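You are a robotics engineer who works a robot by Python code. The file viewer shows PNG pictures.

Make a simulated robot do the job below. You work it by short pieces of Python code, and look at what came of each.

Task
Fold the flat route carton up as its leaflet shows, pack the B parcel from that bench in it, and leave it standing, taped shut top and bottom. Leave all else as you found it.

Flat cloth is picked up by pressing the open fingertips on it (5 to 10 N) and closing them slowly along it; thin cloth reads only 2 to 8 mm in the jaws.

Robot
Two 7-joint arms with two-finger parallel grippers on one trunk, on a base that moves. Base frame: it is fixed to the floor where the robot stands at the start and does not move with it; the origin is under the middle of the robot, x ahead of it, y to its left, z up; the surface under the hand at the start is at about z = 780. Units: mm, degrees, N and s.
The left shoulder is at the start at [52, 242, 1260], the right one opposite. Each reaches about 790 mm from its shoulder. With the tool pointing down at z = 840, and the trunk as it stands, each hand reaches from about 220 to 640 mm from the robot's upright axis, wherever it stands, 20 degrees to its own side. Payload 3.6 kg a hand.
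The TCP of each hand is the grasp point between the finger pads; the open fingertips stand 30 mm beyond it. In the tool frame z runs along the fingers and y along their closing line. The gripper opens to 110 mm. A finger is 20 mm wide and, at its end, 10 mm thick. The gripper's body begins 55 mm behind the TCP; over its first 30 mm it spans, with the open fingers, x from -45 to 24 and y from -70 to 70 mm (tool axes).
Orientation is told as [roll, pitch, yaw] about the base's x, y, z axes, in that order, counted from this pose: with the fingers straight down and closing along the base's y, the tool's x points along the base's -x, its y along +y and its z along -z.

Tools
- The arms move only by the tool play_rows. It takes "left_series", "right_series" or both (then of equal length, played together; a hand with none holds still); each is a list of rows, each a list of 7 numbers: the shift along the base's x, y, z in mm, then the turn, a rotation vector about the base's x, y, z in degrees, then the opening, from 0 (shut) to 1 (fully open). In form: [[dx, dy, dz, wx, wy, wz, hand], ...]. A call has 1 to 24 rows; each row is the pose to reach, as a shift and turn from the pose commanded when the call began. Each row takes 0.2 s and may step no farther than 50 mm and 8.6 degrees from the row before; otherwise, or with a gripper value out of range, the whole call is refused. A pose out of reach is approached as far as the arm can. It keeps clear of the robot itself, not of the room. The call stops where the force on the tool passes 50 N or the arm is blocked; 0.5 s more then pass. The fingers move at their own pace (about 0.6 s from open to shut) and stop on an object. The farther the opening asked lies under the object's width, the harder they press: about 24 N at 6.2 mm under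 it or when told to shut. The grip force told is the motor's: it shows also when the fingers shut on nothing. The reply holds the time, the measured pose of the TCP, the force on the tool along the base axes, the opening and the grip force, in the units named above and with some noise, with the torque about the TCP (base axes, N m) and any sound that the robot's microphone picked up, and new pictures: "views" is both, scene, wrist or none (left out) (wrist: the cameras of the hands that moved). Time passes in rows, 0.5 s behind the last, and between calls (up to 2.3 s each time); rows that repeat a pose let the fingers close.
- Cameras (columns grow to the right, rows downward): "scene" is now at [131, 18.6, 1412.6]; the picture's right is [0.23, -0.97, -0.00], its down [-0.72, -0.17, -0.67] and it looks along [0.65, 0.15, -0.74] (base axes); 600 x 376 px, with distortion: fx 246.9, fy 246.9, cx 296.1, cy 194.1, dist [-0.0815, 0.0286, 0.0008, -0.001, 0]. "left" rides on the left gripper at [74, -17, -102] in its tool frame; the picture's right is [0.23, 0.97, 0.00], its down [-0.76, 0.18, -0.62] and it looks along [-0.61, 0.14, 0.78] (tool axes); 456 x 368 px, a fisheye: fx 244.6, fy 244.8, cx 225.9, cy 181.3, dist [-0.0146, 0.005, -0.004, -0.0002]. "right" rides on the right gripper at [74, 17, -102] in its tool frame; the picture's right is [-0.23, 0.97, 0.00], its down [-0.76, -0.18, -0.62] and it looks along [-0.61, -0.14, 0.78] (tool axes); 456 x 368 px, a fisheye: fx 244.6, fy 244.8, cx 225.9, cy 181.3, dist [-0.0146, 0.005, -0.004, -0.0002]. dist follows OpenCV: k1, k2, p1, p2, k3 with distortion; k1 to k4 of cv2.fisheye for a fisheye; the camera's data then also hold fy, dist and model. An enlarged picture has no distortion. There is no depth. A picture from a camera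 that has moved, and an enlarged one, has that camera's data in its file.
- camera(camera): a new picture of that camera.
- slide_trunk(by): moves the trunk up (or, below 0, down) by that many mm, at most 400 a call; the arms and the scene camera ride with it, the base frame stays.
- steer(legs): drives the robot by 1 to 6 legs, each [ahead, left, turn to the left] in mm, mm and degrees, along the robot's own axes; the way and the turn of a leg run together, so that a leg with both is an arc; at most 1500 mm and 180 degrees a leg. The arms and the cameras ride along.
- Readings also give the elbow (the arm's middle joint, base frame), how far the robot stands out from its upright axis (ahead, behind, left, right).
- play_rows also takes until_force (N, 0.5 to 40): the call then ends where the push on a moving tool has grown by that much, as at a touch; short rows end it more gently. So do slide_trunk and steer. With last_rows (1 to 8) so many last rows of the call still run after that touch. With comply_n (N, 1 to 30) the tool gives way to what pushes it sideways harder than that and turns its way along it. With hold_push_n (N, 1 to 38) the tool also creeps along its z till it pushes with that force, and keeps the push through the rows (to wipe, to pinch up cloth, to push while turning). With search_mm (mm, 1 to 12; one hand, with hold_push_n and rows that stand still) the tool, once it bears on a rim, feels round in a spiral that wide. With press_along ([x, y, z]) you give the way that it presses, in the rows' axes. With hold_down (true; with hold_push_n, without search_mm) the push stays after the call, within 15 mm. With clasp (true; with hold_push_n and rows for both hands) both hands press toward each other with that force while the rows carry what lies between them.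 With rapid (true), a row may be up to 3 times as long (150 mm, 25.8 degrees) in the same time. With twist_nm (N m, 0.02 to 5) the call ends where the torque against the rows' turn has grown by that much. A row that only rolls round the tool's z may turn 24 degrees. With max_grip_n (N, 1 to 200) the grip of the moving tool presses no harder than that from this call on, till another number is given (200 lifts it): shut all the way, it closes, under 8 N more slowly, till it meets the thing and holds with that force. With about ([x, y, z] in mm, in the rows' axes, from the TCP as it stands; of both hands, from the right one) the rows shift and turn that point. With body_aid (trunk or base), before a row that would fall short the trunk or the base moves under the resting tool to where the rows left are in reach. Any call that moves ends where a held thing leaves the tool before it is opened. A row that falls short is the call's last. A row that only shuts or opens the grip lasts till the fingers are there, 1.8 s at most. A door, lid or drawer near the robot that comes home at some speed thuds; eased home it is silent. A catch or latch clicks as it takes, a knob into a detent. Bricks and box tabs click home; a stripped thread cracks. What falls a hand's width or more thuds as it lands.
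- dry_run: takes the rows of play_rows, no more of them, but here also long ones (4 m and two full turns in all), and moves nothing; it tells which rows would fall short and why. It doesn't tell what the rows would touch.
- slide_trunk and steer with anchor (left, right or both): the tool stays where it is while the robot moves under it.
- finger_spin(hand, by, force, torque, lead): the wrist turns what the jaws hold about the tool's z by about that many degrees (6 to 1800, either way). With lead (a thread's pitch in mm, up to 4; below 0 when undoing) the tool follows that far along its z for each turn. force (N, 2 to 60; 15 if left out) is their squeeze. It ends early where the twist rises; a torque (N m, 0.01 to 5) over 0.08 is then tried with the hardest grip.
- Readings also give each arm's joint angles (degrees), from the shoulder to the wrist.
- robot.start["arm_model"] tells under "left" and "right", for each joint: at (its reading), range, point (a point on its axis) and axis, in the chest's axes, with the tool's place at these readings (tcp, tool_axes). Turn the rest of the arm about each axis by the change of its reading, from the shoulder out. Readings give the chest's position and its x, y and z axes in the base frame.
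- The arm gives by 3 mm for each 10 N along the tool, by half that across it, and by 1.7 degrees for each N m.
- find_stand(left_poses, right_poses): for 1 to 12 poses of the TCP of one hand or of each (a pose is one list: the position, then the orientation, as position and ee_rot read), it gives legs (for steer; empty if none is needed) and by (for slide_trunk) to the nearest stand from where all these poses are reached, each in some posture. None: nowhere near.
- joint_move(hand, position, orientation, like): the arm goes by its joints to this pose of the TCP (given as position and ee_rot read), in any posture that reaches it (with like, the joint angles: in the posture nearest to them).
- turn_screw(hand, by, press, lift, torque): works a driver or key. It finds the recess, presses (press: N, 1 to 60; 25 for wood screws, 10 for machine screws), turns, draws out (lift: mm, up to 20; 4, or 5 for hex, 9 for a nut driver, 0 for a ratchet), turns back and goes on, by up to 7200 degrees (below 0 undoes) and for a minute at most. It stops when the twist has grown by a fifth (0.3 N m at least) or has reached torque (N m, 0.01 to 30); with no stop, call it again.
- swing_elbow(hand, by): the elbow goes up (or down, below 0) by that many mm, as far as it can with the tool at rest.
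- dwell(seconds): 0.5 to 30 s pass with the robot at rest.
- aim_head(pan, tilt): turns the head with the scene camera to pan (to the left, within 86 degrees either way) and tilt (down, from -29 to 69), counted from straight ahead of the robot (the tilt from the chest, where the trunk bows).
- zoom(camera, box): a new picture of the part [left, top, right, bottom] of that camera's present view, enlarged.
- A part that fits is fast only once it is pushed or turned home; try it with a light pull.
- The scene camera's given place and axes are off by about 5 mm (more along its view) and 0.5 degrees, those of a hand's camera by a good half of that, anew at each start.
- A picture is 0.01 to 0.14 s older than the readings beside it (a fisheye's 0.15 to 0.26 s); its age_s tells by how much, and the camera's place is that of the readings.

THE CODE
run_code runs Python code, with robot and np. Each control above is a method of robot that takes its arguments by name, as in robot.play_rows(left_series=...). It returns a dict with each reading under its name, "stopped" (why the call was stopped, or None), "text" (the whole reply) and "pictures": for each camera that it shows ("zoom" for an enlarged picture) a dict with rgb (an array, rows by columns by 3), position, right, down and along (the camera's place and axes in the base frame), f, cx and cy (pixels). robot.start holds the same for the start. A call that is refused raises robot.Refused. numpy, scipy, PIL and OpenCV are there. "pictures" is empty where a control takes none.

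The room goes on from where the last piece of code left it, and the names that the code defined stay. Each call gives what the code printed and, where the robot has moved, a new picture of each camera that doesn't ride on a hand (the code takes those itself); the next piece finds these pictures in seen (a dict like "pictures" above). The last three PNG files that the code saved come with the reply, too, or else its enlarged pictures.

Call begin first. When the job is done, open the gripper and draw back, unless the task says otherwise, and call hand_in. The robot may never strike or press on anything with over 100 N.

Request:
begin()

```text
The code runs in /workdir/runs/start0.
t: 0.0
left_position: [478.4, 302.4, 1010.7]
left_ee_rot: [0.0, 0.0, 0.2]
left_force: [-0.3, 0.4, 0.2]
left_ft_torque: [0.0, 0.03, 0.04]
left_grip_width: 109.8
left_grip_force: 0.1
left_joint angles: [61.9, 50.2, -54.7, 99.0, 115.3, -126.2, 85.2]
left_elbow: [245.9, 464.3, 1155.7]
right_position: [385.0, -146.6, 932.8]
right_ee_rot: [0.0, 0.1, 0.1]
right_force: [0.0, 0.3, -0.5]
right_ft_torque: [-0.01, 0.03, 0.02]
right_grip_width: 110.1
right_grip_force: 0.1
right_joint angles: [72.7, 39.6, -90.1, 115.1, -143.3, 101.9, -135.2]
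right_elbow: [290.5, -419.1, 1162.6]
trunk travel left (down, up): [-375.0, 388.0]
robot x, y, heading: [2.1, 0.7, 0.0]
stands out: [529.0, 270.0, 544.0, 479.0]
chest position: [32.4, 0.8, 1261.4]
chest axes: [[0.996, 0.0, -0.0891], [0.0, 1.0, -0.0001], [0.0891, 0.0001, 0.996]]
head pan, tilt: [13.2, 47.9]
at 0 s; pictures: scene
```

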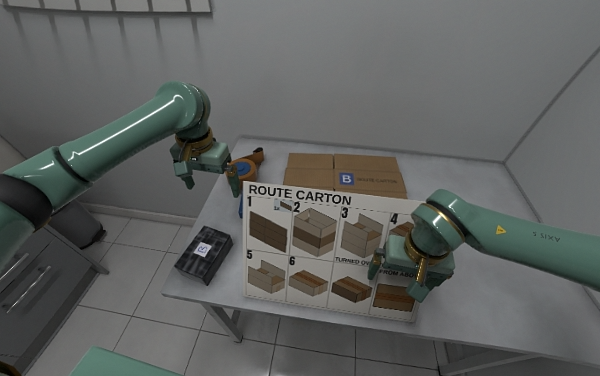

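```python
from PIL import Image
import json
def save(p,name,scale=1):
    im=Image.fromarray(np.asarray(p['rgb']).astype(np.uint8))
    if scale!=1: im=im.resize((int(im.width*scale),int(im.height*scale)),Image.LANCZOS)
    im.save(name)
r=robot.zoom(camera='scene',box=[230,170,430,330])
print(r['text'])
save(r['pictures']['zoom'],'z1.png')
print({k:v for k,v in r['pictures']['zoom'].items() if k!='rgb'}, r['pictures']['zoom']['rgb'].shape)
r=robot.camera(camera='left'); save(r['pictures']['left'],'l.png',2)
r=robot.camera(camera='right'); save(r['pictures']['right'],'r.png',2)
print(robot.start.keys())
print(robot.start['arm_model'])
```

```text
2.26 times; it has an f, cx and cy of its own
{'position': array([ 131. ,   18.6, 1412.6]), 'right': array([ 2.276e-01, -9.737e-01, -1.000e-04]), 'down': array([-0.7228, -0.1689, -0.6701]), 'along': array([ 0.6525,  0.1526, -0.7423]), 'f': 558.8, 'cx': 218.4, 'cy': 56.1, 'age_s': 0.021} (377, 600, 3)
dict_keys(['stopped', 'text', 't', 'left_position', 'left_ee_rot', 'left_force', 'left_ft_torque', 'left_grip_width', 'left_grip_force', 'left_joint angles', 'left_elbow', 'right_position', 'right_ee_rot', 'right_force', 'right_ft_torque', 'right_grip_width', 'right_grip_force', 'right_joint angles', 'right_elbow', 'trunk travel left (down, up)', 'robot x, y, heading', 'stands out', 'chest position', 'chest axes', 'head pan, tilt', 'pictures', 'arm_model'])
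{'left': {'at': [61.89, 50.17, -54.72, 99.04, 115.31, -126.24, 85.18], 'range': [[-66.0, 170.0], [-23.0, 147.0], [-147.0, 147.0], [2.0, 144.0], [-164.0, 164.0], [-164.0, 164.0], [-172.0, 172.0]], 'point': [[19.4, 173.6, 0.2], [19.4, 241.6, 0.2], [72.3, 313.5, -28.0], [219.7, 466.0, -87.6], [306.7, 427.0, -71.4], [448.9, 302.2, -20.7], [453.8, 302.2, -75.4]], 'axis': [[0.0, -1.0, -0.0001], [0.4707, 0.0, 0.8823], [-0.5651, -0.7679, 0.3015], [0.007, -0.3699, -0.9291], [-0.7259, 0.6371, -0.2591], [-0.9041, -0.0738, 0.421], [-0.0894, 0.0, 0.996]], 'slides': [False, False, False, False, False, False, False], 'tcp': [465.9, 302.2, -209.9], 'tool_axes': [[-0.996, -0.0012, -0.0894], [-0.0011, 1.0, -0.0001], [0.0894, 0.0, -0.996]]}, 'right': {'at': [72.73, 39.64, -90.08, 115.06, -143.35, 101.87, -135.16], 'range': [[-66.0, 170.0], [-23.0, 147.0], [-147.0, 147.0], [2.0, 144.0], [-164.0, 164.0], [-164.0, 164.0], [-172.0, 172.0]], 'point': [[19.4, -173.8, 0.2], [19.4, -241.8, 0.2], [88.2, -301.5, -21.2], [266.6, -418.4, -76.6], [315.7, -336.5, -91.9], [362.7, -147.0, -106.7], [367.5, -147.0, -161.5]], 'axis': [[0.0, -1.0, -0.0001], [-0.2964, 0.0001, -0.9551], [0.7355, -0.6379, -0.2283], [0.2972, 0.001, 0.9548], [0.24, 0.9678, -0.0757], [-0.5642, 0.6135, -0.5526], [0.0884, -0.0007, -0.9961]], 'slides': [False, False, False, False, False, False, False], 'tcp': [379.4, -147.1, -296.0], 'tool_axes': [[-0.9961, -0.0003, -0.0884], [-0.0002, 1.0, -0.0008], [0.0884, -0.0007, -0.9961]]}}
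at 0 s; pictures: z1.png, l.png, r.png
```

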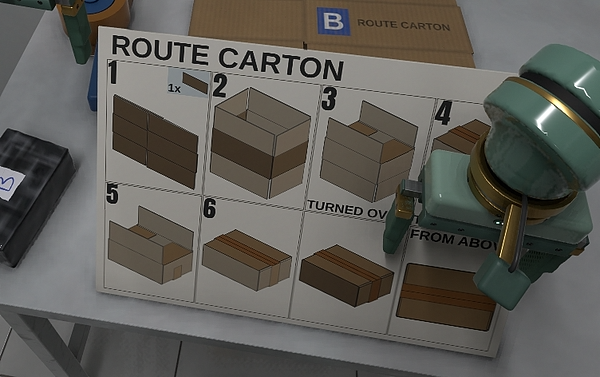

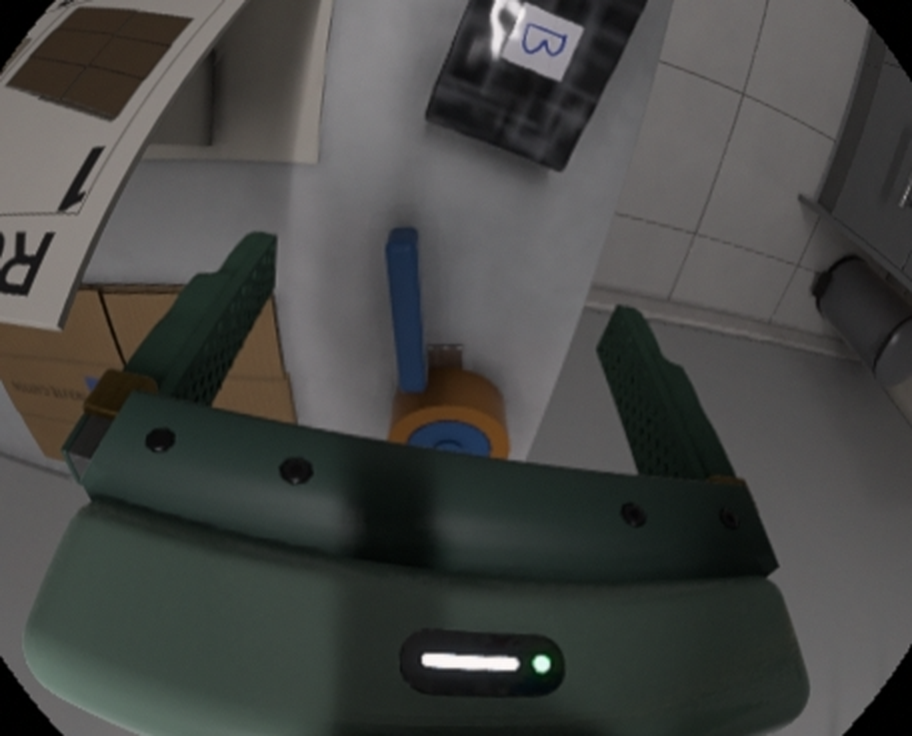

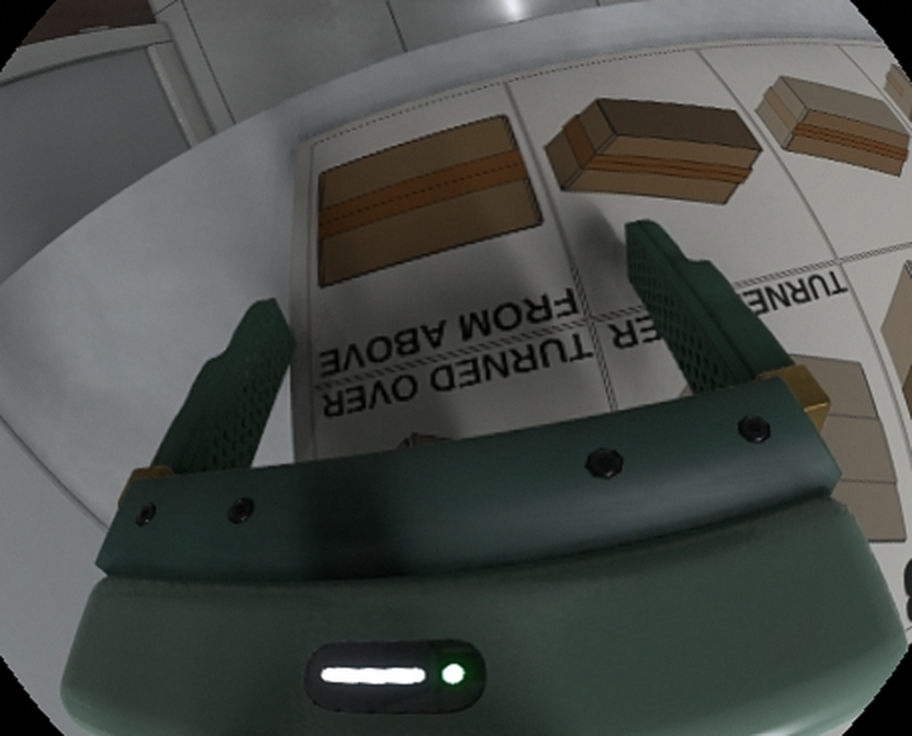

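```python
from scipy.spatial.transform import Rotation as Rot, Slerp
import cv2, time
R0=np.diag([-1.,1.,-1.])
def rpy2R(rpy): return Rot.from_euler('xyz',rpy,degrees=True).as_matrix()@R0
def R2rpy(R): return Rot.from_matrix(R@R0).as_euler('xyz',degrees=True)
S={}
def upd(r):
    for k,v in r.items():
        if k not in('pictures','text'): S[k]=v
    return r
upd(robot.start)
GR={'left':1.0,'right':1.0}
def pos(h): return np.array(S[h+'_position'],float)
def ori(h): return rpy2R(S[h+'_ee_rot'])
def brief(r=None,hs=('left','right')):
    if r is not None and r.get('stopped'): print('STOPPED:',r['stopped'])
    for h in hs:
        print(h,'p',S[h+'_position'],'rpy',S[h+'_ee_rot'],'F',S[h+'_force'],'T',S[h+'_ft_torque'],'w',S[h+'_grip_width'],'gf',S[h+'_grip_force'])
    if r is not None:
        for l in r['text'].split('\n'):
            k=l.split(':')[0]
            if k not in S and l.strip(): print('  >',l)
def mkrows(h,p=None,R=None,g=None,n=None,step=35,astep=7):
    p0=pos(h);Ra=ori(h)
    d=np.zeros(3) if p is None else np.array(p,float)-p0
    w=np.zeros(3) if R is None else Rot.from_matrix(R@Ra.T).as_rotvec(degrees=True)
    if n is None: n=max(1,int(np.ceil(np.linalg.norm(d)/step)),int(np.ceil(np.linalg.norm(w)/astep)))
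    if g is None: g=GR[h]
    return [[*(d*(i+1)/n),*(w*(i+1)/n),g] for i in range(n)]
def play(L=None,Rr=None,quiet=False,**kw):
    a={}
    if L is not None: a['left_series']=[[float(x) for x in q] for q in L]
    if Rr is not None: a['right_series']=[[float(x) for x in q] for q in Rr]
    r=robot.play_rows(**a,**kw); upd(r)
    if L is not None: GR['left']=L[-1][6]
    if Rr is not None: GR['right']=Rr[-1][6]
    if not quiet or r.get('stopped'): brief(r,[h for h,x in(('left',L),('right',Rr)) if x is not None])
    return r
def playh(h,rows,**kw):
    return play(L=rows,**kw) if h=='left' else play(Rr=rows,**kw)
def goto(h,p=None,R=None,g=None,step=35,astep=7,quiet=False,**kw):
    if R is not None and np.shape(R)==(3,): R=rpy2R(R)
    while True:
        rows=mkrows(h,p,R,g,step=step,astep=astep)
        if len(rows)<=24: return playh(h,rows,quiet=quiet,**kw)
        r=playh(h,rows[:24],quiet=True,**kw)
        if r.get('stopped'): return r
def rel(h,d,g=None,step=35,**kw):
    d=np.array(d,float); n=max(1,int(np.ceil(np.linalg.norm(d)/step)))
    if g is None: g=GR[h]
    return playh(h,[[*(d*(i+1)/n),0,0,0,g] for i in range(n)],**kw)
def grip(h,g,n=4,**kw):
    return playh(h,[[0,0,0,0,0,0,g]]*n,**kw)
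def cam(c,name=None,scale=2):
    p=robot.camera(camera=c)['pictures'][c]
    if name: save(p,name,scale)
    return p
def zoom(c,box,name=None,scale=1):
    p=robot.zoom(camera=c,box=[int(b) for b in box])['pictures']['zoom']
    if name: save(p,name,scale)
    return p
def ray(p,u,v):
    if p.get('dist') is not None and np.any(p['dist']):
        K=np.array([[p['f'],0,p['cx']],[0,p.get('fy',p['f']),p['cy']],[0,0,1.]])
        pt=np.array([[[u,v]]],float)
        if 'fish' in str(p.get('model','')): x,y=cv2.fisheye.undistortPoints(pt,K,np.array(p['dist'],float))[0,0]
        else: x,y=cv2.undistortPoints(pt,K,np.array(p['dist'],float))[0,0]
    else: x,y=(u-p['cx'])/p['f'],(v-p['cy'])/p.get('fy',p['f'])
    d=x*np.array(p['right'])+y*np.array(p['down'])+np.array(p['along'])
    return np.array(p['position'],float),d/np.linalg.norm(d)
def onz(p,u,v,z):
    o,d=ray(p,u,v); return o+d*(z-o[2])/d[2]
def proj(p,P):
    P=np.atleast_2d(np.array(P,float))-np.array(p['position'])
    X=np.stack([P@np.array(p['right']),P@np.array(p['down']),P@np.array(p['along'])],1)
    K=np.array([[p['f'],0,p['cx']],[0,p.get('fy',p['f']),p['cy']],[0,0,1.]])
    if p.get('dist') is not None and np.any(p['dist']):
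        if 'fish' in str(p.get('model','')): return cv2.fisheye.projectPoints(X[None],np.zeros(3),np.zeros(3),K,np.array(p['dist'],float))[0][0]
        return cv2.projectPoints(X,np.zeros(3),np.zeros(3),K,np.array(p['dist'],float))[0][:,0]
    return np.stack([X[:,0]/X[:,2]*K[0,0]+K[0,2],X[:,1]/X[:,2]*K[1,1]+K[1,2]],1)
def tri(*obs):
    A=np.zeros((3,3));b=np.zeros(3);rs=[]
    for p,u,v in obs:
        o,d=ray(p,u,v);M=np.eye(3)-np.outer(d,d);A+=M;b+=M@o;rs.append((o,M))
    X=np.linalg.solve(A,b)
    return X,[round(float(np.linalg.norm(M@(X-o))),1) for o,M in rs]
np.set_printoptions(precision=1,suppress=True)
print({k:v for k,v in robot.start['pictures']['scene'].items() if k!='rgb'})
r=goto('right',[385,-146,1030])
r=goto('right',[385,-420,1060])
print(r['text'])
p=zoom('scene',[240,180,330,250],'z1.png')
p=zoom('scene',[330,190,430,260],'z2.png')
p=zoom('scene',[235,245,425,325],'z3.png')
```

```text
{'position': array([ 131. ,   18.6, 1412.6]), 'right': array([ 0.2, -1. , -0. ]), 'down': array([-0.7, -0.2, -0.7]), 'along': array([ 0.7,  0.2, -0.7]), 'f': 246.9, 'cx': 296.1, 'cy': 194.1, 'fy': 246.9, 'dist': array([-0.1,  0. ,  0. , -0. ,  0. ]), 'model': 'radial', 'age_s': 0.021}
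right p [385.3, -146.9, 1027.4] rpy [0.0, 0.0, 0.1] F [-0.3, 0.5, 0.4] T [0.02, 0.01, 0.03] w 110.1 gf 0.0
right p [382.6, -406.7, 1058.7] rpy [0.1, 0.0, 0.1] F [-0.7, 0.1, 0.2] T [-0.04, 0.0, -0.02] w 110.1 gf 0.1
t: 3.7
left_position: [477.8, 302.3, 1012.7]
left_ee_rot: [0.0, 0.0, 0.2]
left_force: [-0.6, 0.9, 1.3]
left_ft_torque: [-0.02, 0.0, -0.05]
left_grip_width: 109.8
left_grip_force: 0.1
left_joint angles: [61.5, 50.0, -54.4, 99.0, 115.1, -126.4, 85.2]
left_elbow: [244.5, 466.5, 1154.8]
right_position: [382.6, -406.7, 1058.7]
right_ee_rot: [0.1, 0.0, 0.1]
right_force: [-0.7, 0.1, 0.2]
right_ft_torque: [-0.04, 0.0, -0.02]
right_grip_width: 110.1
right_grip_force: 0.1
right_joint angles: [141.9, 75.5, -145.6, 115.8, -111.7, 91.7, -173.0]
right_elbow: [132.8, -541.6, 1311.1]
right hand out of reach, approached as far as the arm can: row 8 (row 8: joint 3, 7 at its end (1 is at the shoulder); short by 16.0 mm and 0.0 degrees)
right joints allow a turn about the tool's z of: [350.0, 0.0]
trunk travel left (down, up): [-375.0, 388.0]
robot x, y, heading: [2.1, 0.7, 0.0]
stands out: [529.0, 270.0, 543.0, 612.0]
chest position: [30.9, 0.1, 1262.5]
chest axes: [[0.9961, -0.0001, -0.0881], [0.0001, 1.0, 0.0002], [0.0881, -0.0002, 0.9961]]
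head pan, tilt: [13.2, 47.9]
at 4 s; pictures: scene, z1.png, z2.png, z3.png
```

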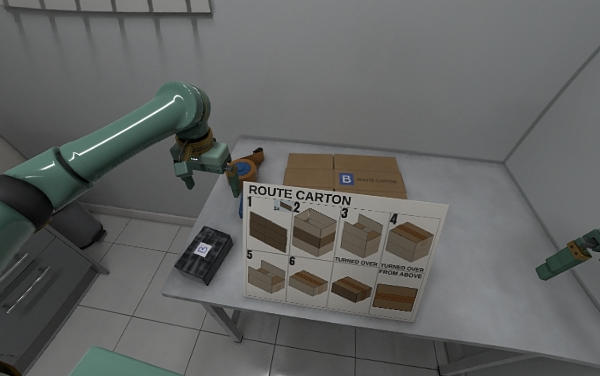

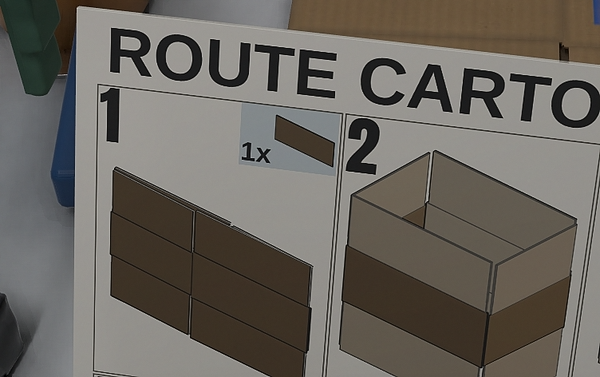

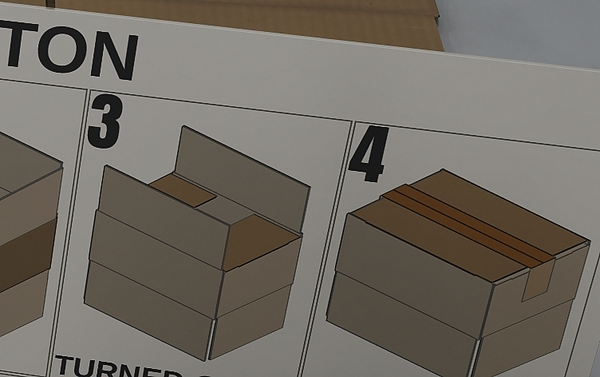

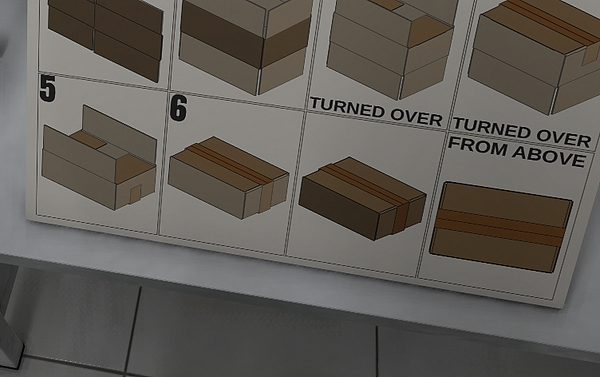

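```python
np.set_printoptions(precision=2,suppress=True)
p=zoom('scene',[240,250,335,310],'z1.png')
p=zoom('scene',[325,255,425,320],'z2.png')
p=zoom('scene',[215,135,315,225],'z3.png')
```

```text
at 4 s; pictures: z1.png, z2.png, z3.png
```

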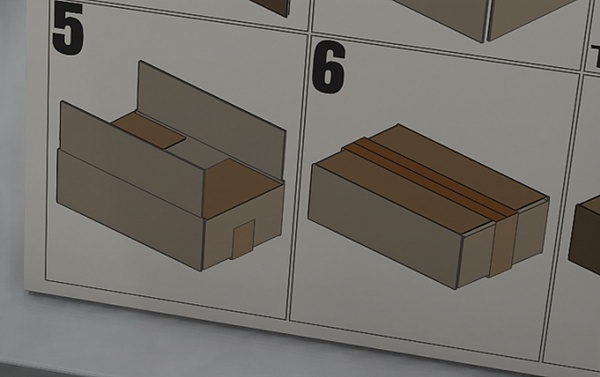

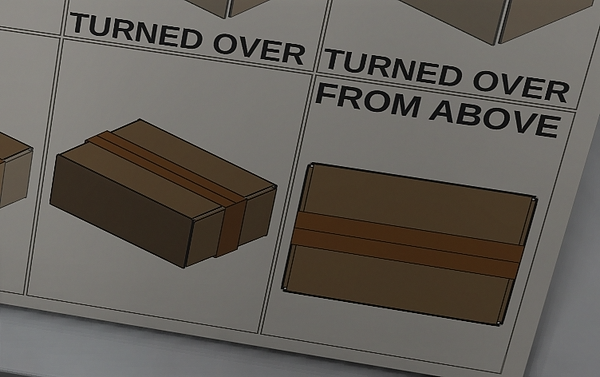

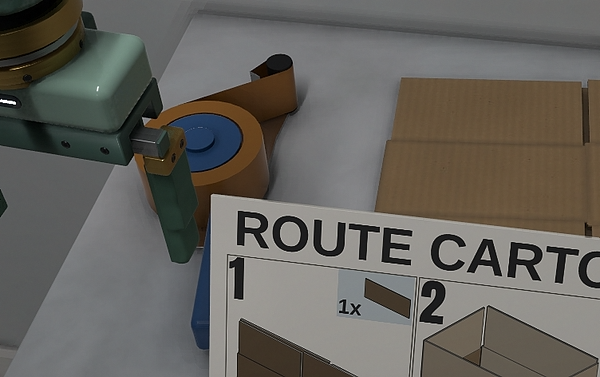

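```python
for i,(pan,tilt) in enumerate([(70,35),(-70,35),(0,60)]):
    r=upd(robot.aim_head(pan=pan,tilt=tilt)); save(r['pictures']['scene'],f's{i}.png',1.5)
```

```text
at 10 s; pictures: scene, s0.png, s1.png, s2.png
```

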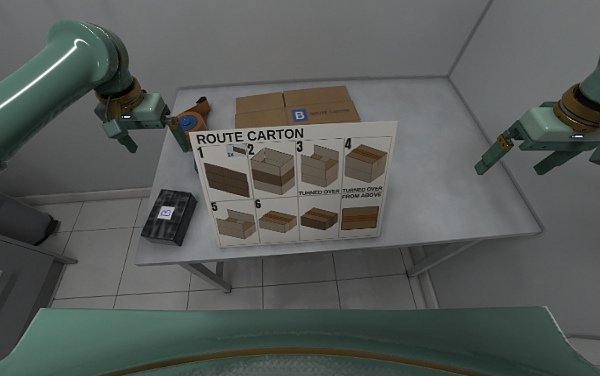

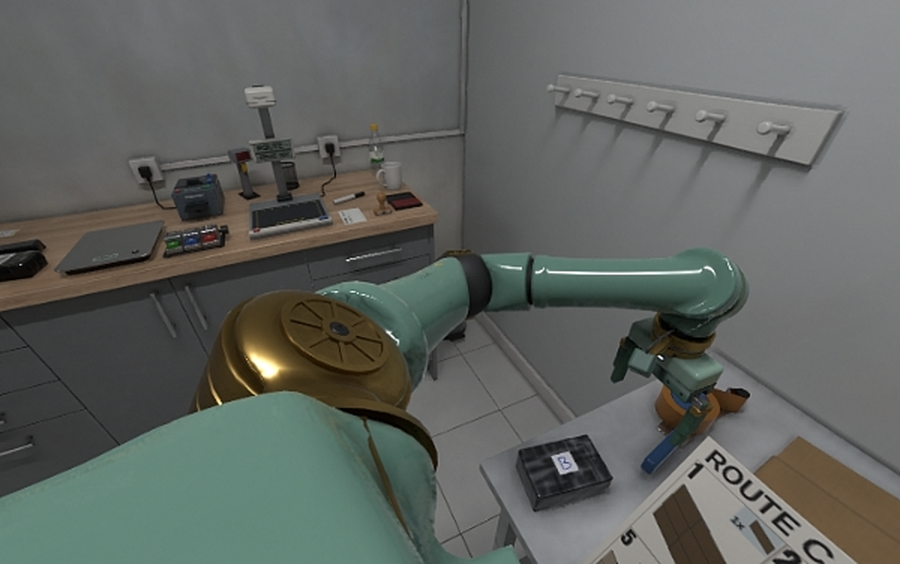

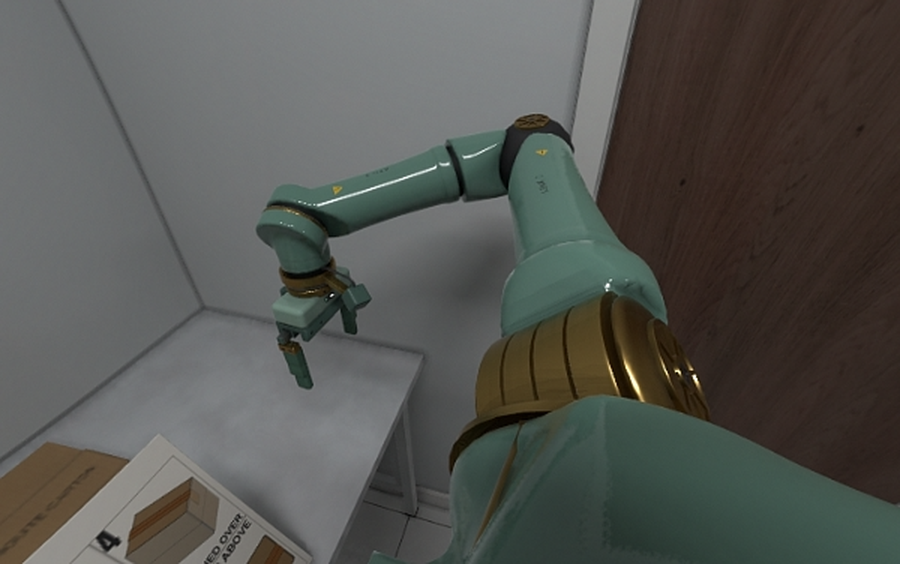

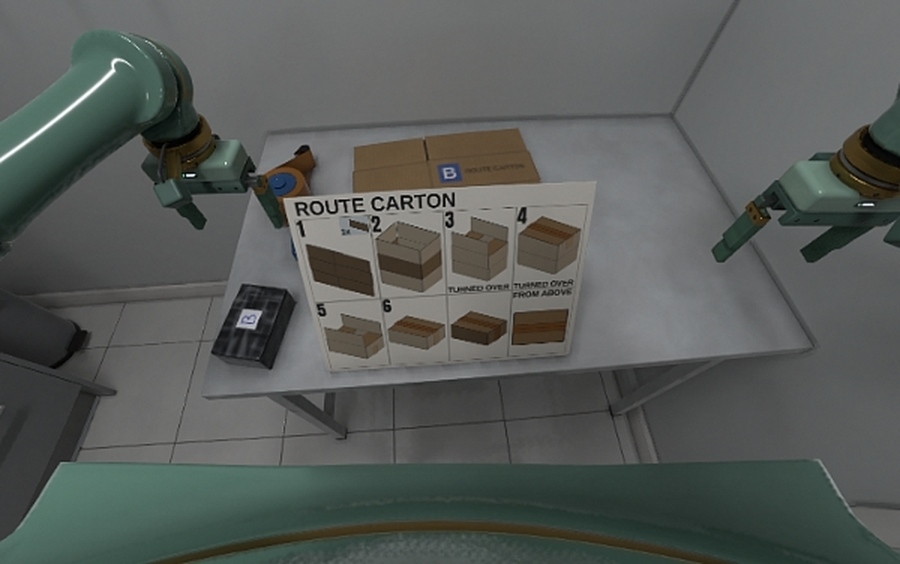

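```python
pA=cam('scene')
for nm,(u,v) in dict(fl=(135,264),fr=(543,233),bl=(178,87),br=(448,77),lf_bl=(220,248),lf_br=(380,236),c_bl=(236,98),c_br=(346,86)).items():
    print(nm,onz(pA,u,v,780))
r=upd(robot.slide_trunk(by=250)); brief(r)
r=upd(robot.aim_head(pan=0,tilt=55)); pB=r['pictures']['scene']; save(pB,'s0.png',2)
print(pB['position'])
```

```text
fl [270.75 412.01 780.  ]
fr [ 351.83 -692.21  780.  ]
bl [975.11 474.41 780.  ]
br [1050.87 -644.79  780.  ]
lf_bl [315.84 197.03 780.  ]
lf_br [ 348.25 -223.52  780.  ]
c_bl [900.46 228.76 780.  ]
c_br [ 973.36 -198.71  780.  ]
left p [478.8, 301.2, 1259.7] rpy [0.0, 0.1, 0.2] F [-0.4, -1.1, -0.3] T [0.0, -0.05, 0.0] w 109.8 gf 0.1
right p [384.1, -404.8, 1309.2] rpy [-0.1, 0.2, 0.1] F [0.8, 0.6, 0.3] T [0.01, 0.01, -0.01] w 110.1 gf 0.0
[  86.7   -0.1 1655.4]
at 14 s; pictures: scene, s0.png
```

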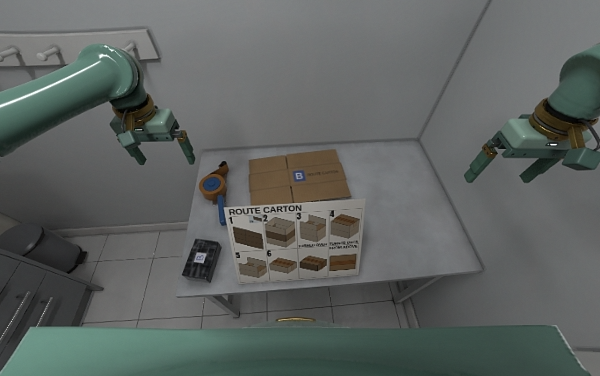

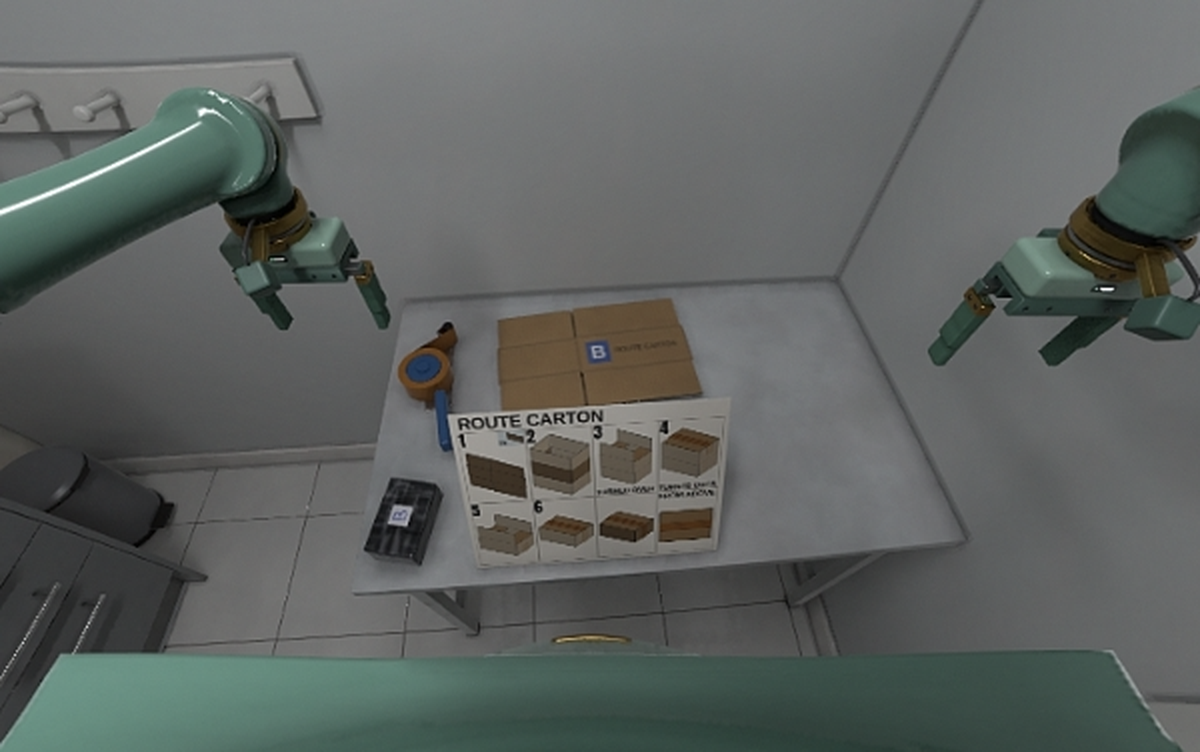

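```python
zC=zoom('scene',[240,140,360,215],'z1.png',1.6)
zT=zoom('scene',[170,150,270,230],'z2.png',1.6)
zP=zoom('scene',[160,228,250,290],'z3.png',1.6)
```

```text
at 14 s; pictures: z1.png, z2.png, z3.png
```

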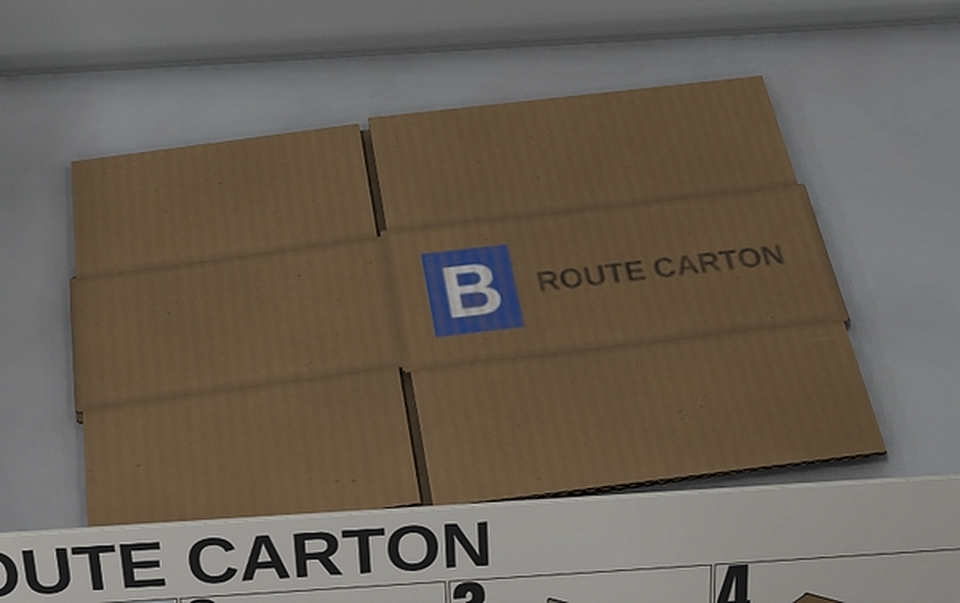

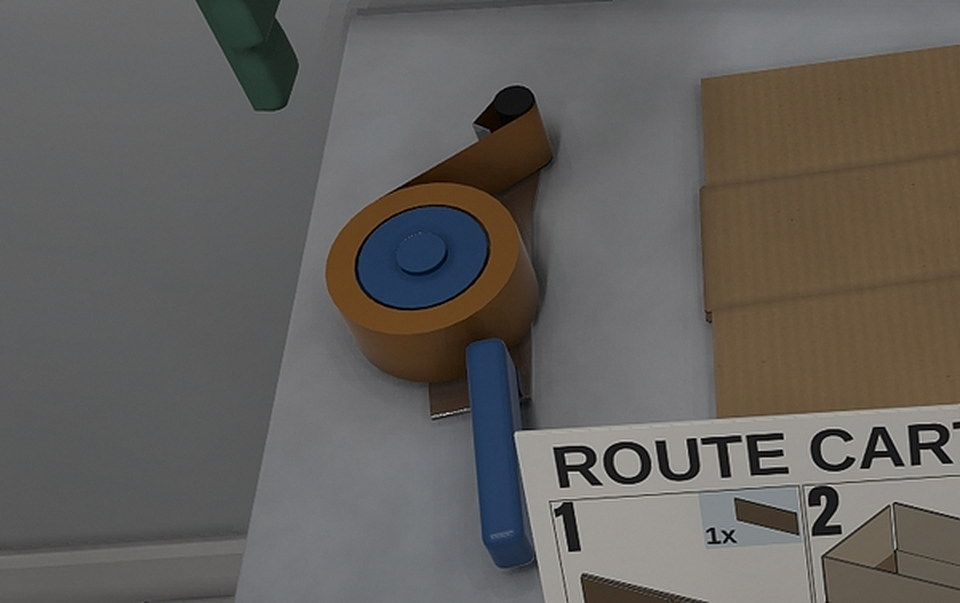

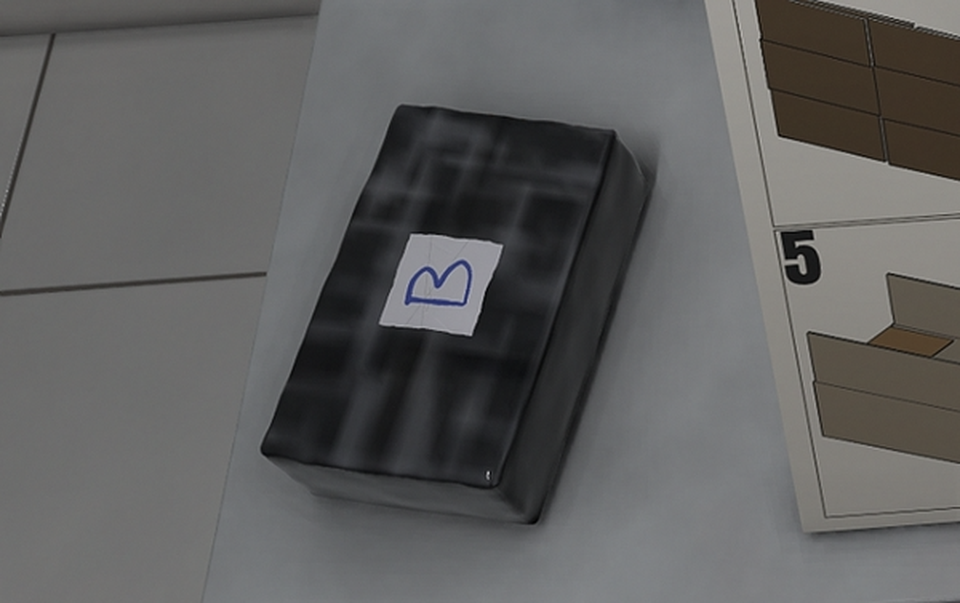

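```python
def Z(p,u,v,z,s=1.6): return onz(p,u/s,v/s,z)
pts=dict(bl=(72,162),bm1=(358,125),bm2=(369,118),br=(762,76),l1=(71,279),l2=(77,412),m1=(383,233),m2=(405,369),r1=(805,184),r2=(848,320),fm1=(420,503),fm2=(432,504),fr=(886,452))
C={k:Z(zC,*v,787) for k,v in pts.items()}
for k,v in C.items(): print(k,v)
d=lambda a,b: round(np.linalg.norm(C[a]-C[b]),1)
print(d('bl','bm1'),d('bm2','br'),d('br','r1'),d('r1','r2'),d('r2','fr'),d('l1','m1'),d('m1','r1'),d('l1','l2'),d('m1','m2'))
print('parcel',[Z(zP,*q,820) for q in [(398,105),(614,130),(498,486),(261,452)]], Z(zP,537,523,780))
print('lf top',tri((pA,189,132),(pB,224,207)),tri((pA,398,121),(pB,366,198.5)))
print('tbl',tri((pA,135,264),(pB,176.5,297)),tri((pA,543,233),(pB,484,270.5)),tri((pA,178,87),(pB,202,150)),tri((pA,448,77),(pB,419,139)))
print('tape roll',Z(zT,421,252,840),'roller',Z(zT,514,100,835),'handle',Z(zT,486,343,825),Z(zT,503,540,825))
```

```text
bl [891.21 224.94 787.  ]
bm1 [921.56  54.4  787.  ]
bm2 [927.41  47.85 787.  ]
br [ 963.17 -195.03  787.  ]
l1 [800.75 215.59 787.  ]
l2 [707.15 202.02 787.  ]
m1 [835.33  37.58 787.  ]
m2 [736.4   23.53 787.  ]
r1 [ 873.53 -212.32  787.  ]
r2 [ 770.87 -225.84  787.  ]
fm1 [648.08  14.52 787.  ]
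fm2 [647.45   8.18 787.  ]
fr [ 680.69 -235.71  787.  ]
173.2 245.5 91.3 103.5 90.7 181.3 252.8 94.6 99.9
parcel [array([467.3 , 373.36, 820.  ]), array([456.73, 286.38, 820.  ]), array([320.25, 302.88, 820.  ]), array([332.25, 390.76, 820.  ])] [317.98 300.08 780.  ]
lf top (array([ 466.19,  211.18, 1044.9 ]), [0.4, 0.4]) (array([ 496.99, -209.47, 1044.41]), [0.5, 0.5])
tbl (array([265.77, 401.65, 795.72]), [1.1, 1.1]) (array([ 355.81, -702.47,  770.8 ]), [0.5, 0.5]) (array([948.64, 460.72, 798.75]), [0.9, 0.9]) (array([1058.37, -651.41,  774.48]), [1.2, 1.2])
tape roll [710.65 354.84 840.  ] roller [829.69 323.77 835.  ] handle [658.77 312.86 825.  ] [535.63 282.26 825.  ]
at 14 s; pictures: none, as the robot has not moved
```

```python
print(S['chest position'],S['chest axes'],S['stands out'],S['trunk travel left (down, up)'])
r=upd(robot.slide_trunk(by=-150)); brief(r)
print(S['chest position'],S['chest axes'],S['stands out'],S['trunk travel left (down, up)'])
def dry(h,p=None,R=None,n=6):
    if R is not None and np.shape(R)==(3,): R=rpy2R(R)
    rows=[[float(x) for x in q] for q in mkrows(h,p,R,n=n)]
    r=robot.dry_run(**{h+'_series':rows}); print(r['text'])
    return r
dry('left',[680,330,1050],[0,0,0])
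dry('left',[680,330,1000],[0,-30,0])
```

```text
[2.0, 0.3, 1512.5] [[1.0, 0.0, -0.0049], [0.0, 1.0, 0.0001], [0.0049, -0.0001, 1.0]] [531.0, 270.0, 534.0, 599.0] [-625.0, 138.0]
left p [476.0, 301.1, 1111.9] rpy [0.0, 0.0, 0.2] F [0.4, 0.2, 0.4] T [-0.01, -0.02, -0.01] w 109.8 gf 0.0
right p [383.9, -403.7, 1160.2] rpy [-0.1, 0.1, 0.1] F [-0.1, 0.4, 0.0] T [0.01, -0.02, -0.01] w 110.1 gf 0.1
[12.0, -1.0, 1363.7] [[0.9994, 0.0, -0.0354], [0.0, 1.0, 0.0], [0.0354, 0.0, 0.9994]] [530.0, 270.0, 540.0, 604.0] [-475.0, 288.0]
left hand would fall short: row 5, 6 (row 5: the arm is stretched; short by 28.0 mm and 0.0 degrees; the last pose is in reach with the trunk moved by -250.0 mm; with body_aid the robot looks for a place from which the rows are in reach)
every row is in reach
at 17 s; pictures: scene
```

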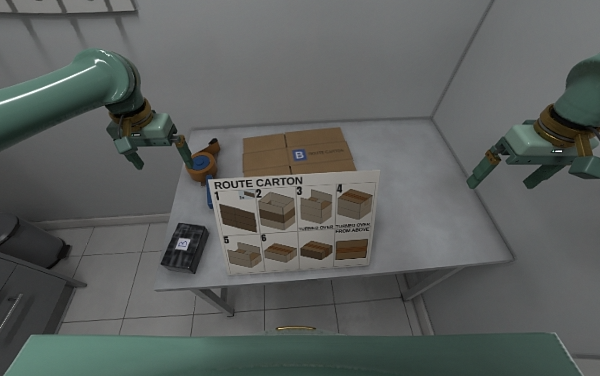

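```python
r=upd(robot.slide_trunk(by=-70))
r=goto('left',[640,350,1000],[0,0,0])
pl1=cam('left','l.png',2)
print(proj(pl1,[[829,324,835],[710,355,840],[535,282,825]]))
```

```text
left p [630.7, 347.1, 1002.5] rpy [-0.1, 0.1, 0.2] F [-0.3, 0.6, -0.5] T [-0.04, -0.04, 0.03] w 109.8 gf 0.2
[[183.06 206.29]
 [218.3  147.11]
 [187.66  -6.78]]
at 20 s; pictures: scene, l.png
```

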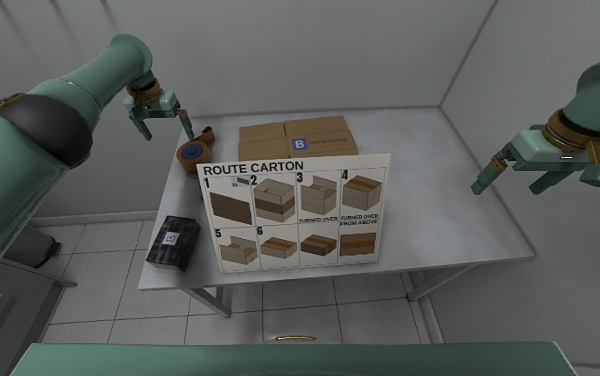

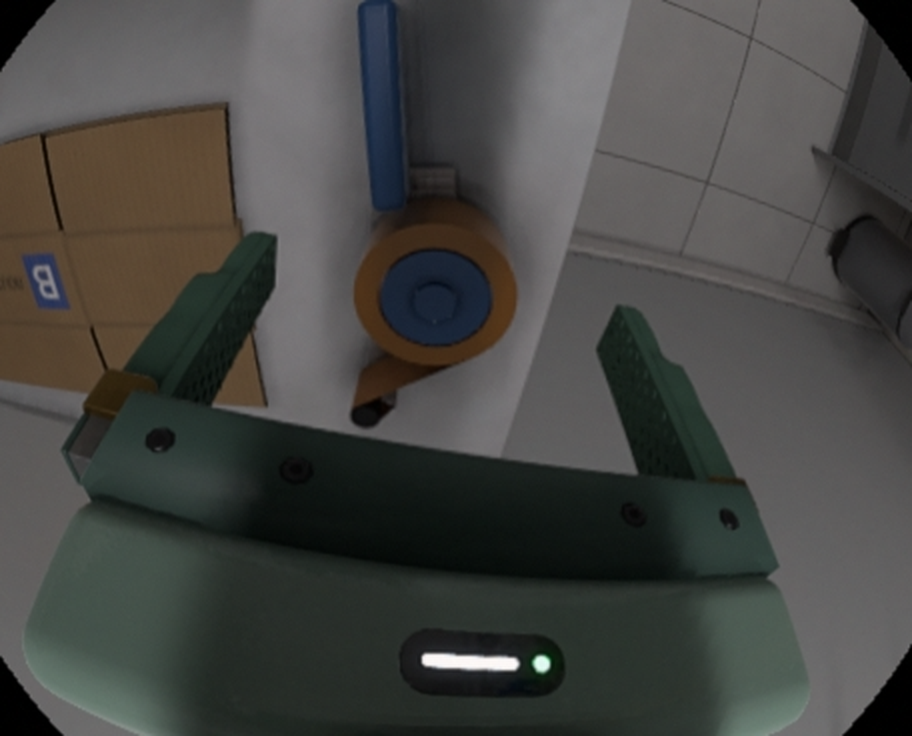

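```python
z=zoom('left',[150,150,250,230],'z1.png',1.6)
z=zoom('left',[160,50,260,130],'z2.png',1.6)
dry('right',[383,-400,1090],[0,0,90],n=14)
dry('right',[383,-400,1090],[0,60,0],n=14)
dry('right',[383,-400,1090],[0,40,-40],n=14)
```

```text
right hand would fall short: row 1, 2, 3, 4, 5, 6, 7, 8, 9, 10, 11, 12, 13, 14 (row 1: joint 3, 7 at its end (1 is at the shoulder); short by 1.0 mm and 6.0 degrees; another posture of the arm reaches the last pose; with body_aid the robot looks for a place from which the rows are in reach)
right hand would fall short: row 2, 3, 4, 5, 6, 7, 8, 9, 10, 11, 12, 13, 14 (row 2: joint 3, 7 at its end (1 is at the shoulder); short by 2.0 mm and 6.0 degrees; another posture of the arm reaches the last pose; with body_aid the robot looks for a place from which the rows are in reach)
every row is in reach
at 20 s; pictures: scene, z1.png, z2.png
```

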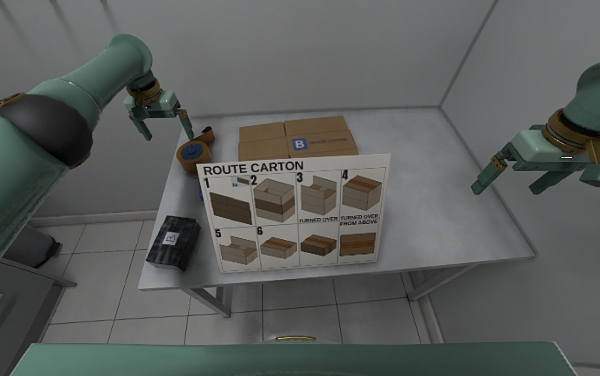

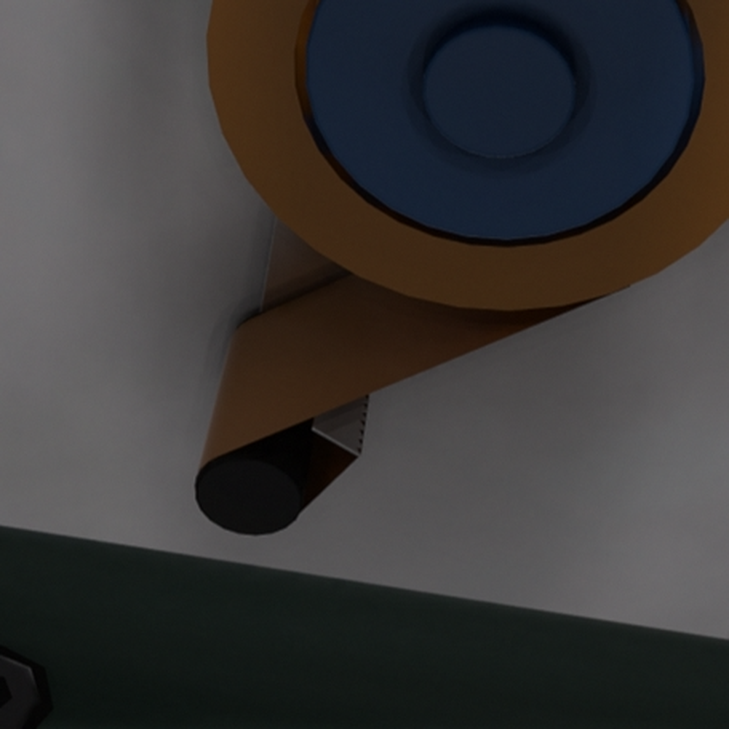

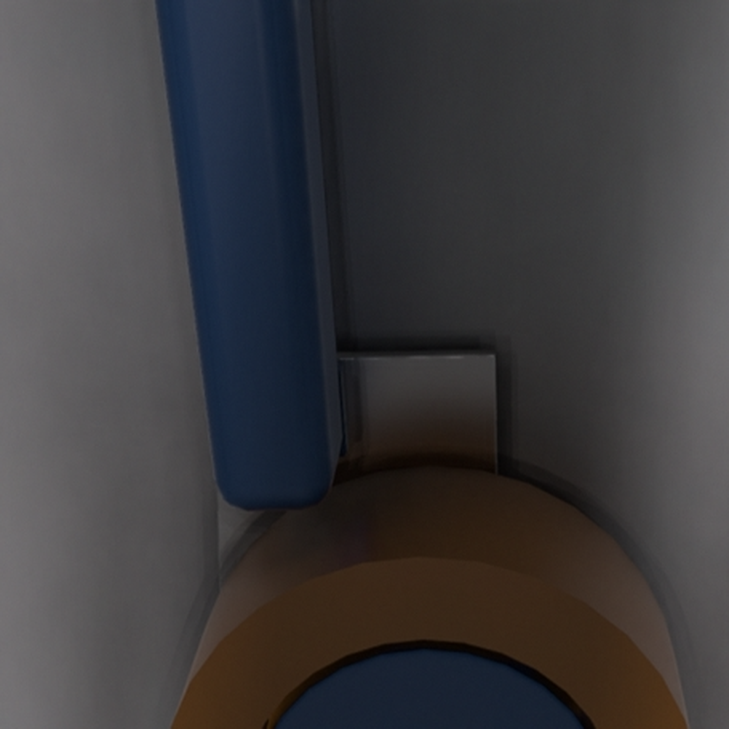

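```python
dry('left',[590,360,950],[0,0,-70],n=10)
r=goto('left',[590,370,960],[0,0,-70])
print(S['left_joint angles'],S['left_elbow'])
pl2=cam('left')
save(dict(rgb=pl2['rgb'][::-1,::-1]),'l.png',2)
```

```text
every row is in reach
left p [590.2, 369.5, 960.4] rpy [0.0, 0.0, -70.4] F [-0.2, -0.5, 0.1] T [0.0, 0.05, 0.02] w 109.8 gf 0.0
[73.4, 34.1, -73.1, 45.9, 104.3, -98.1, -30.0] [306.7, 391.3, 1201.2]
at 23 s; pictures: scene, l.png
```

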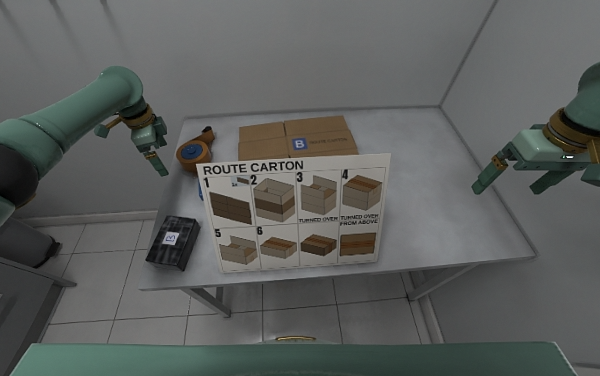

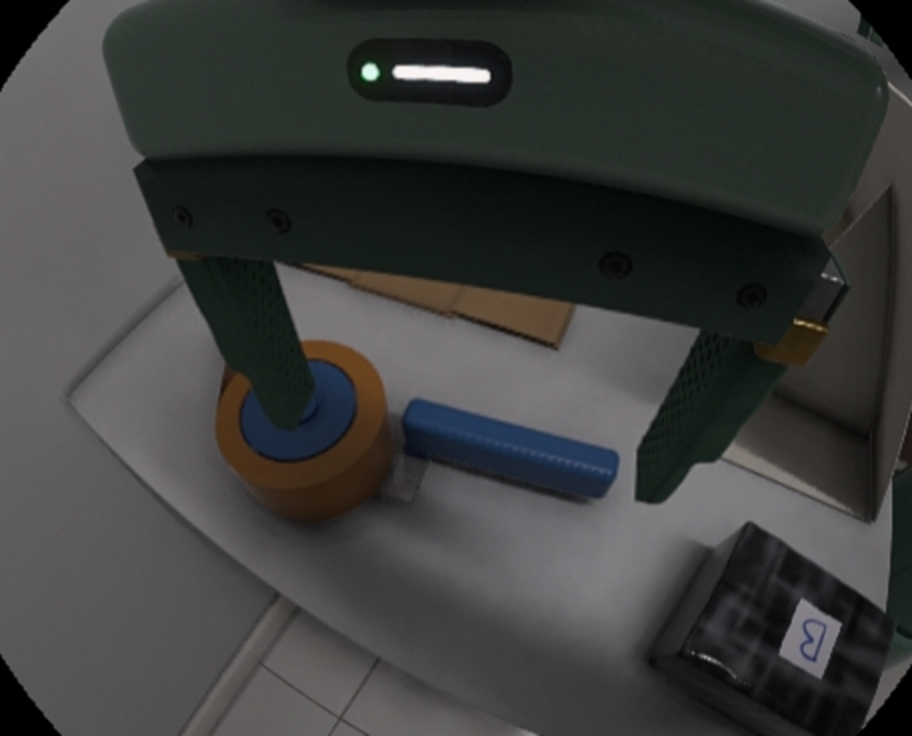

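```python
def camr(c,name,scale=2):
    p=cam(c); save(dict(rgb=p['rgb'][::-1,::-1]),name,scale); return p
def zoomr(c,box,name,scale=1.6):
    # box given in the 180deg-rotated 2x picture
    l,t,r_,b=box
    p=zoom(c,[456-r_/2,368-b/2,456-l/2,368-t/2]); save(dict(rgb=p['rgb'][::-1,::-1]),name,scale); return p
def unrot(p,u,v,s):
    H,W=p['rgb'].shape[:2]; return (p,W-1-(u+.5)/s+.5,H-1-(v+.5)/s+.5)
zh=zoomr('left',[200,320,640,540],'z1.png')
dry('left',[590,370,950],[0,-35,-80],n=10)
r=goto('left',[590,370,950],[0,-35,-80])
print(S['left_joint angles'],S['left_elbow'])
pl3=camr('left','l.png')
```

```text
every row is in reach
left p [586.6, 370.4, 949.7] rpy [0.2, -35.0, -79.9] F [-0.2, -0.1, 1.1] T [-0.01, -0.01, 0.03] w 109.8 gf 0.0
[68.6, 31.0, -54.6, 20.0, 127.7, -97.8, -71.4] [307.3, 382.6, 1185.4]
at 24 s; pictures: scene, z1.png, l.png
```

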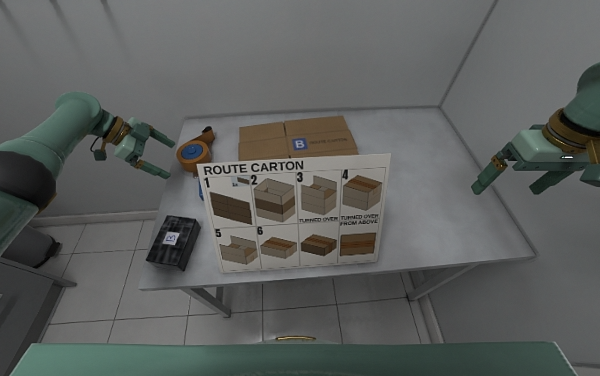

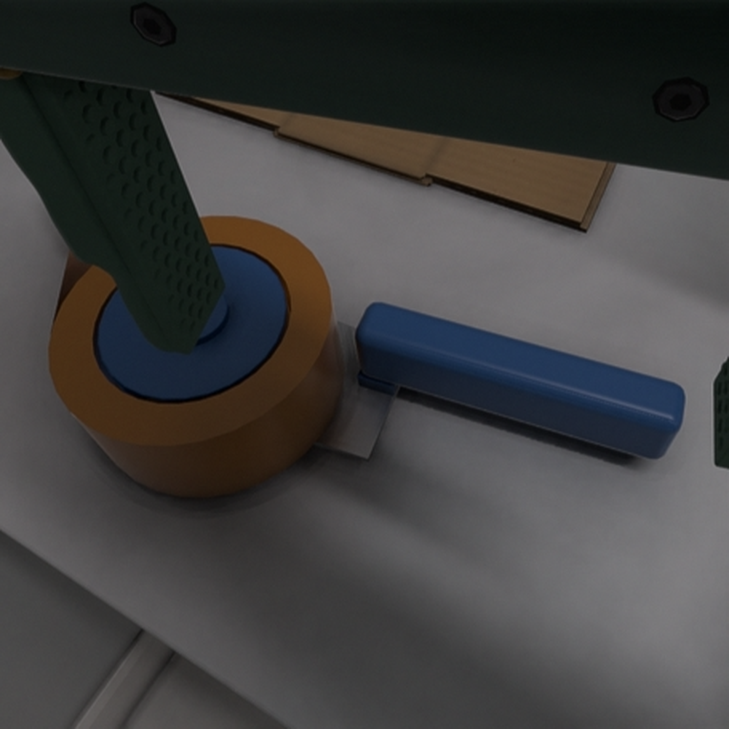

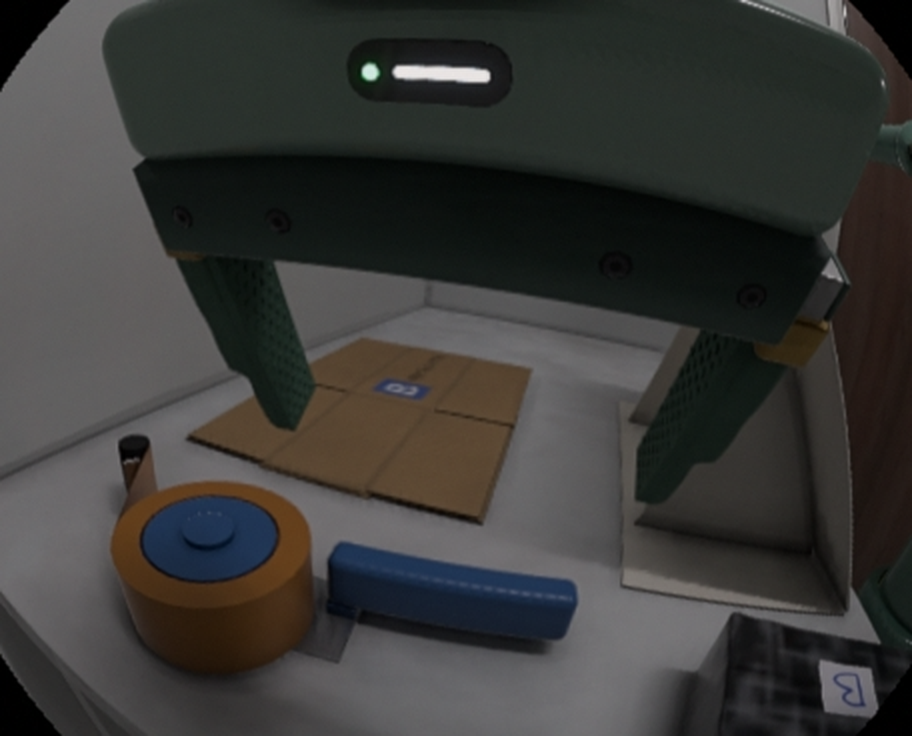

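```python
z1=zoomr('left',[420,400,560,540],'z1.png')
z2=zoomr('left',[440,340,560,460],'z2.png')
z3=zoomr('left',[80,410,240,570],'z3.png')
for nm,(u,v) in dict(foot_l=(622,587),foot_r=(620,402),foot_fl=(848,612),c_nl=(482,521),c_nr=(531,373),c_fl=(188,440)).items():
    print(nm,onz(*unrot(pl3,u,v,2),780))
```

```text
foot_l [504.61 209.35 780.  ]
foot_r [ 531.69 -207.24  780.  ]
foot_fl [308.71 190.08 780.  ]
c_nl [617.71 176.67 780.  ]
c_nr [ 677.77 -250.15  780.  ]
c_fl [893.19 221.59 780.  ]
at 24 s; pictures: z1.png, z2.png, z3.png
```

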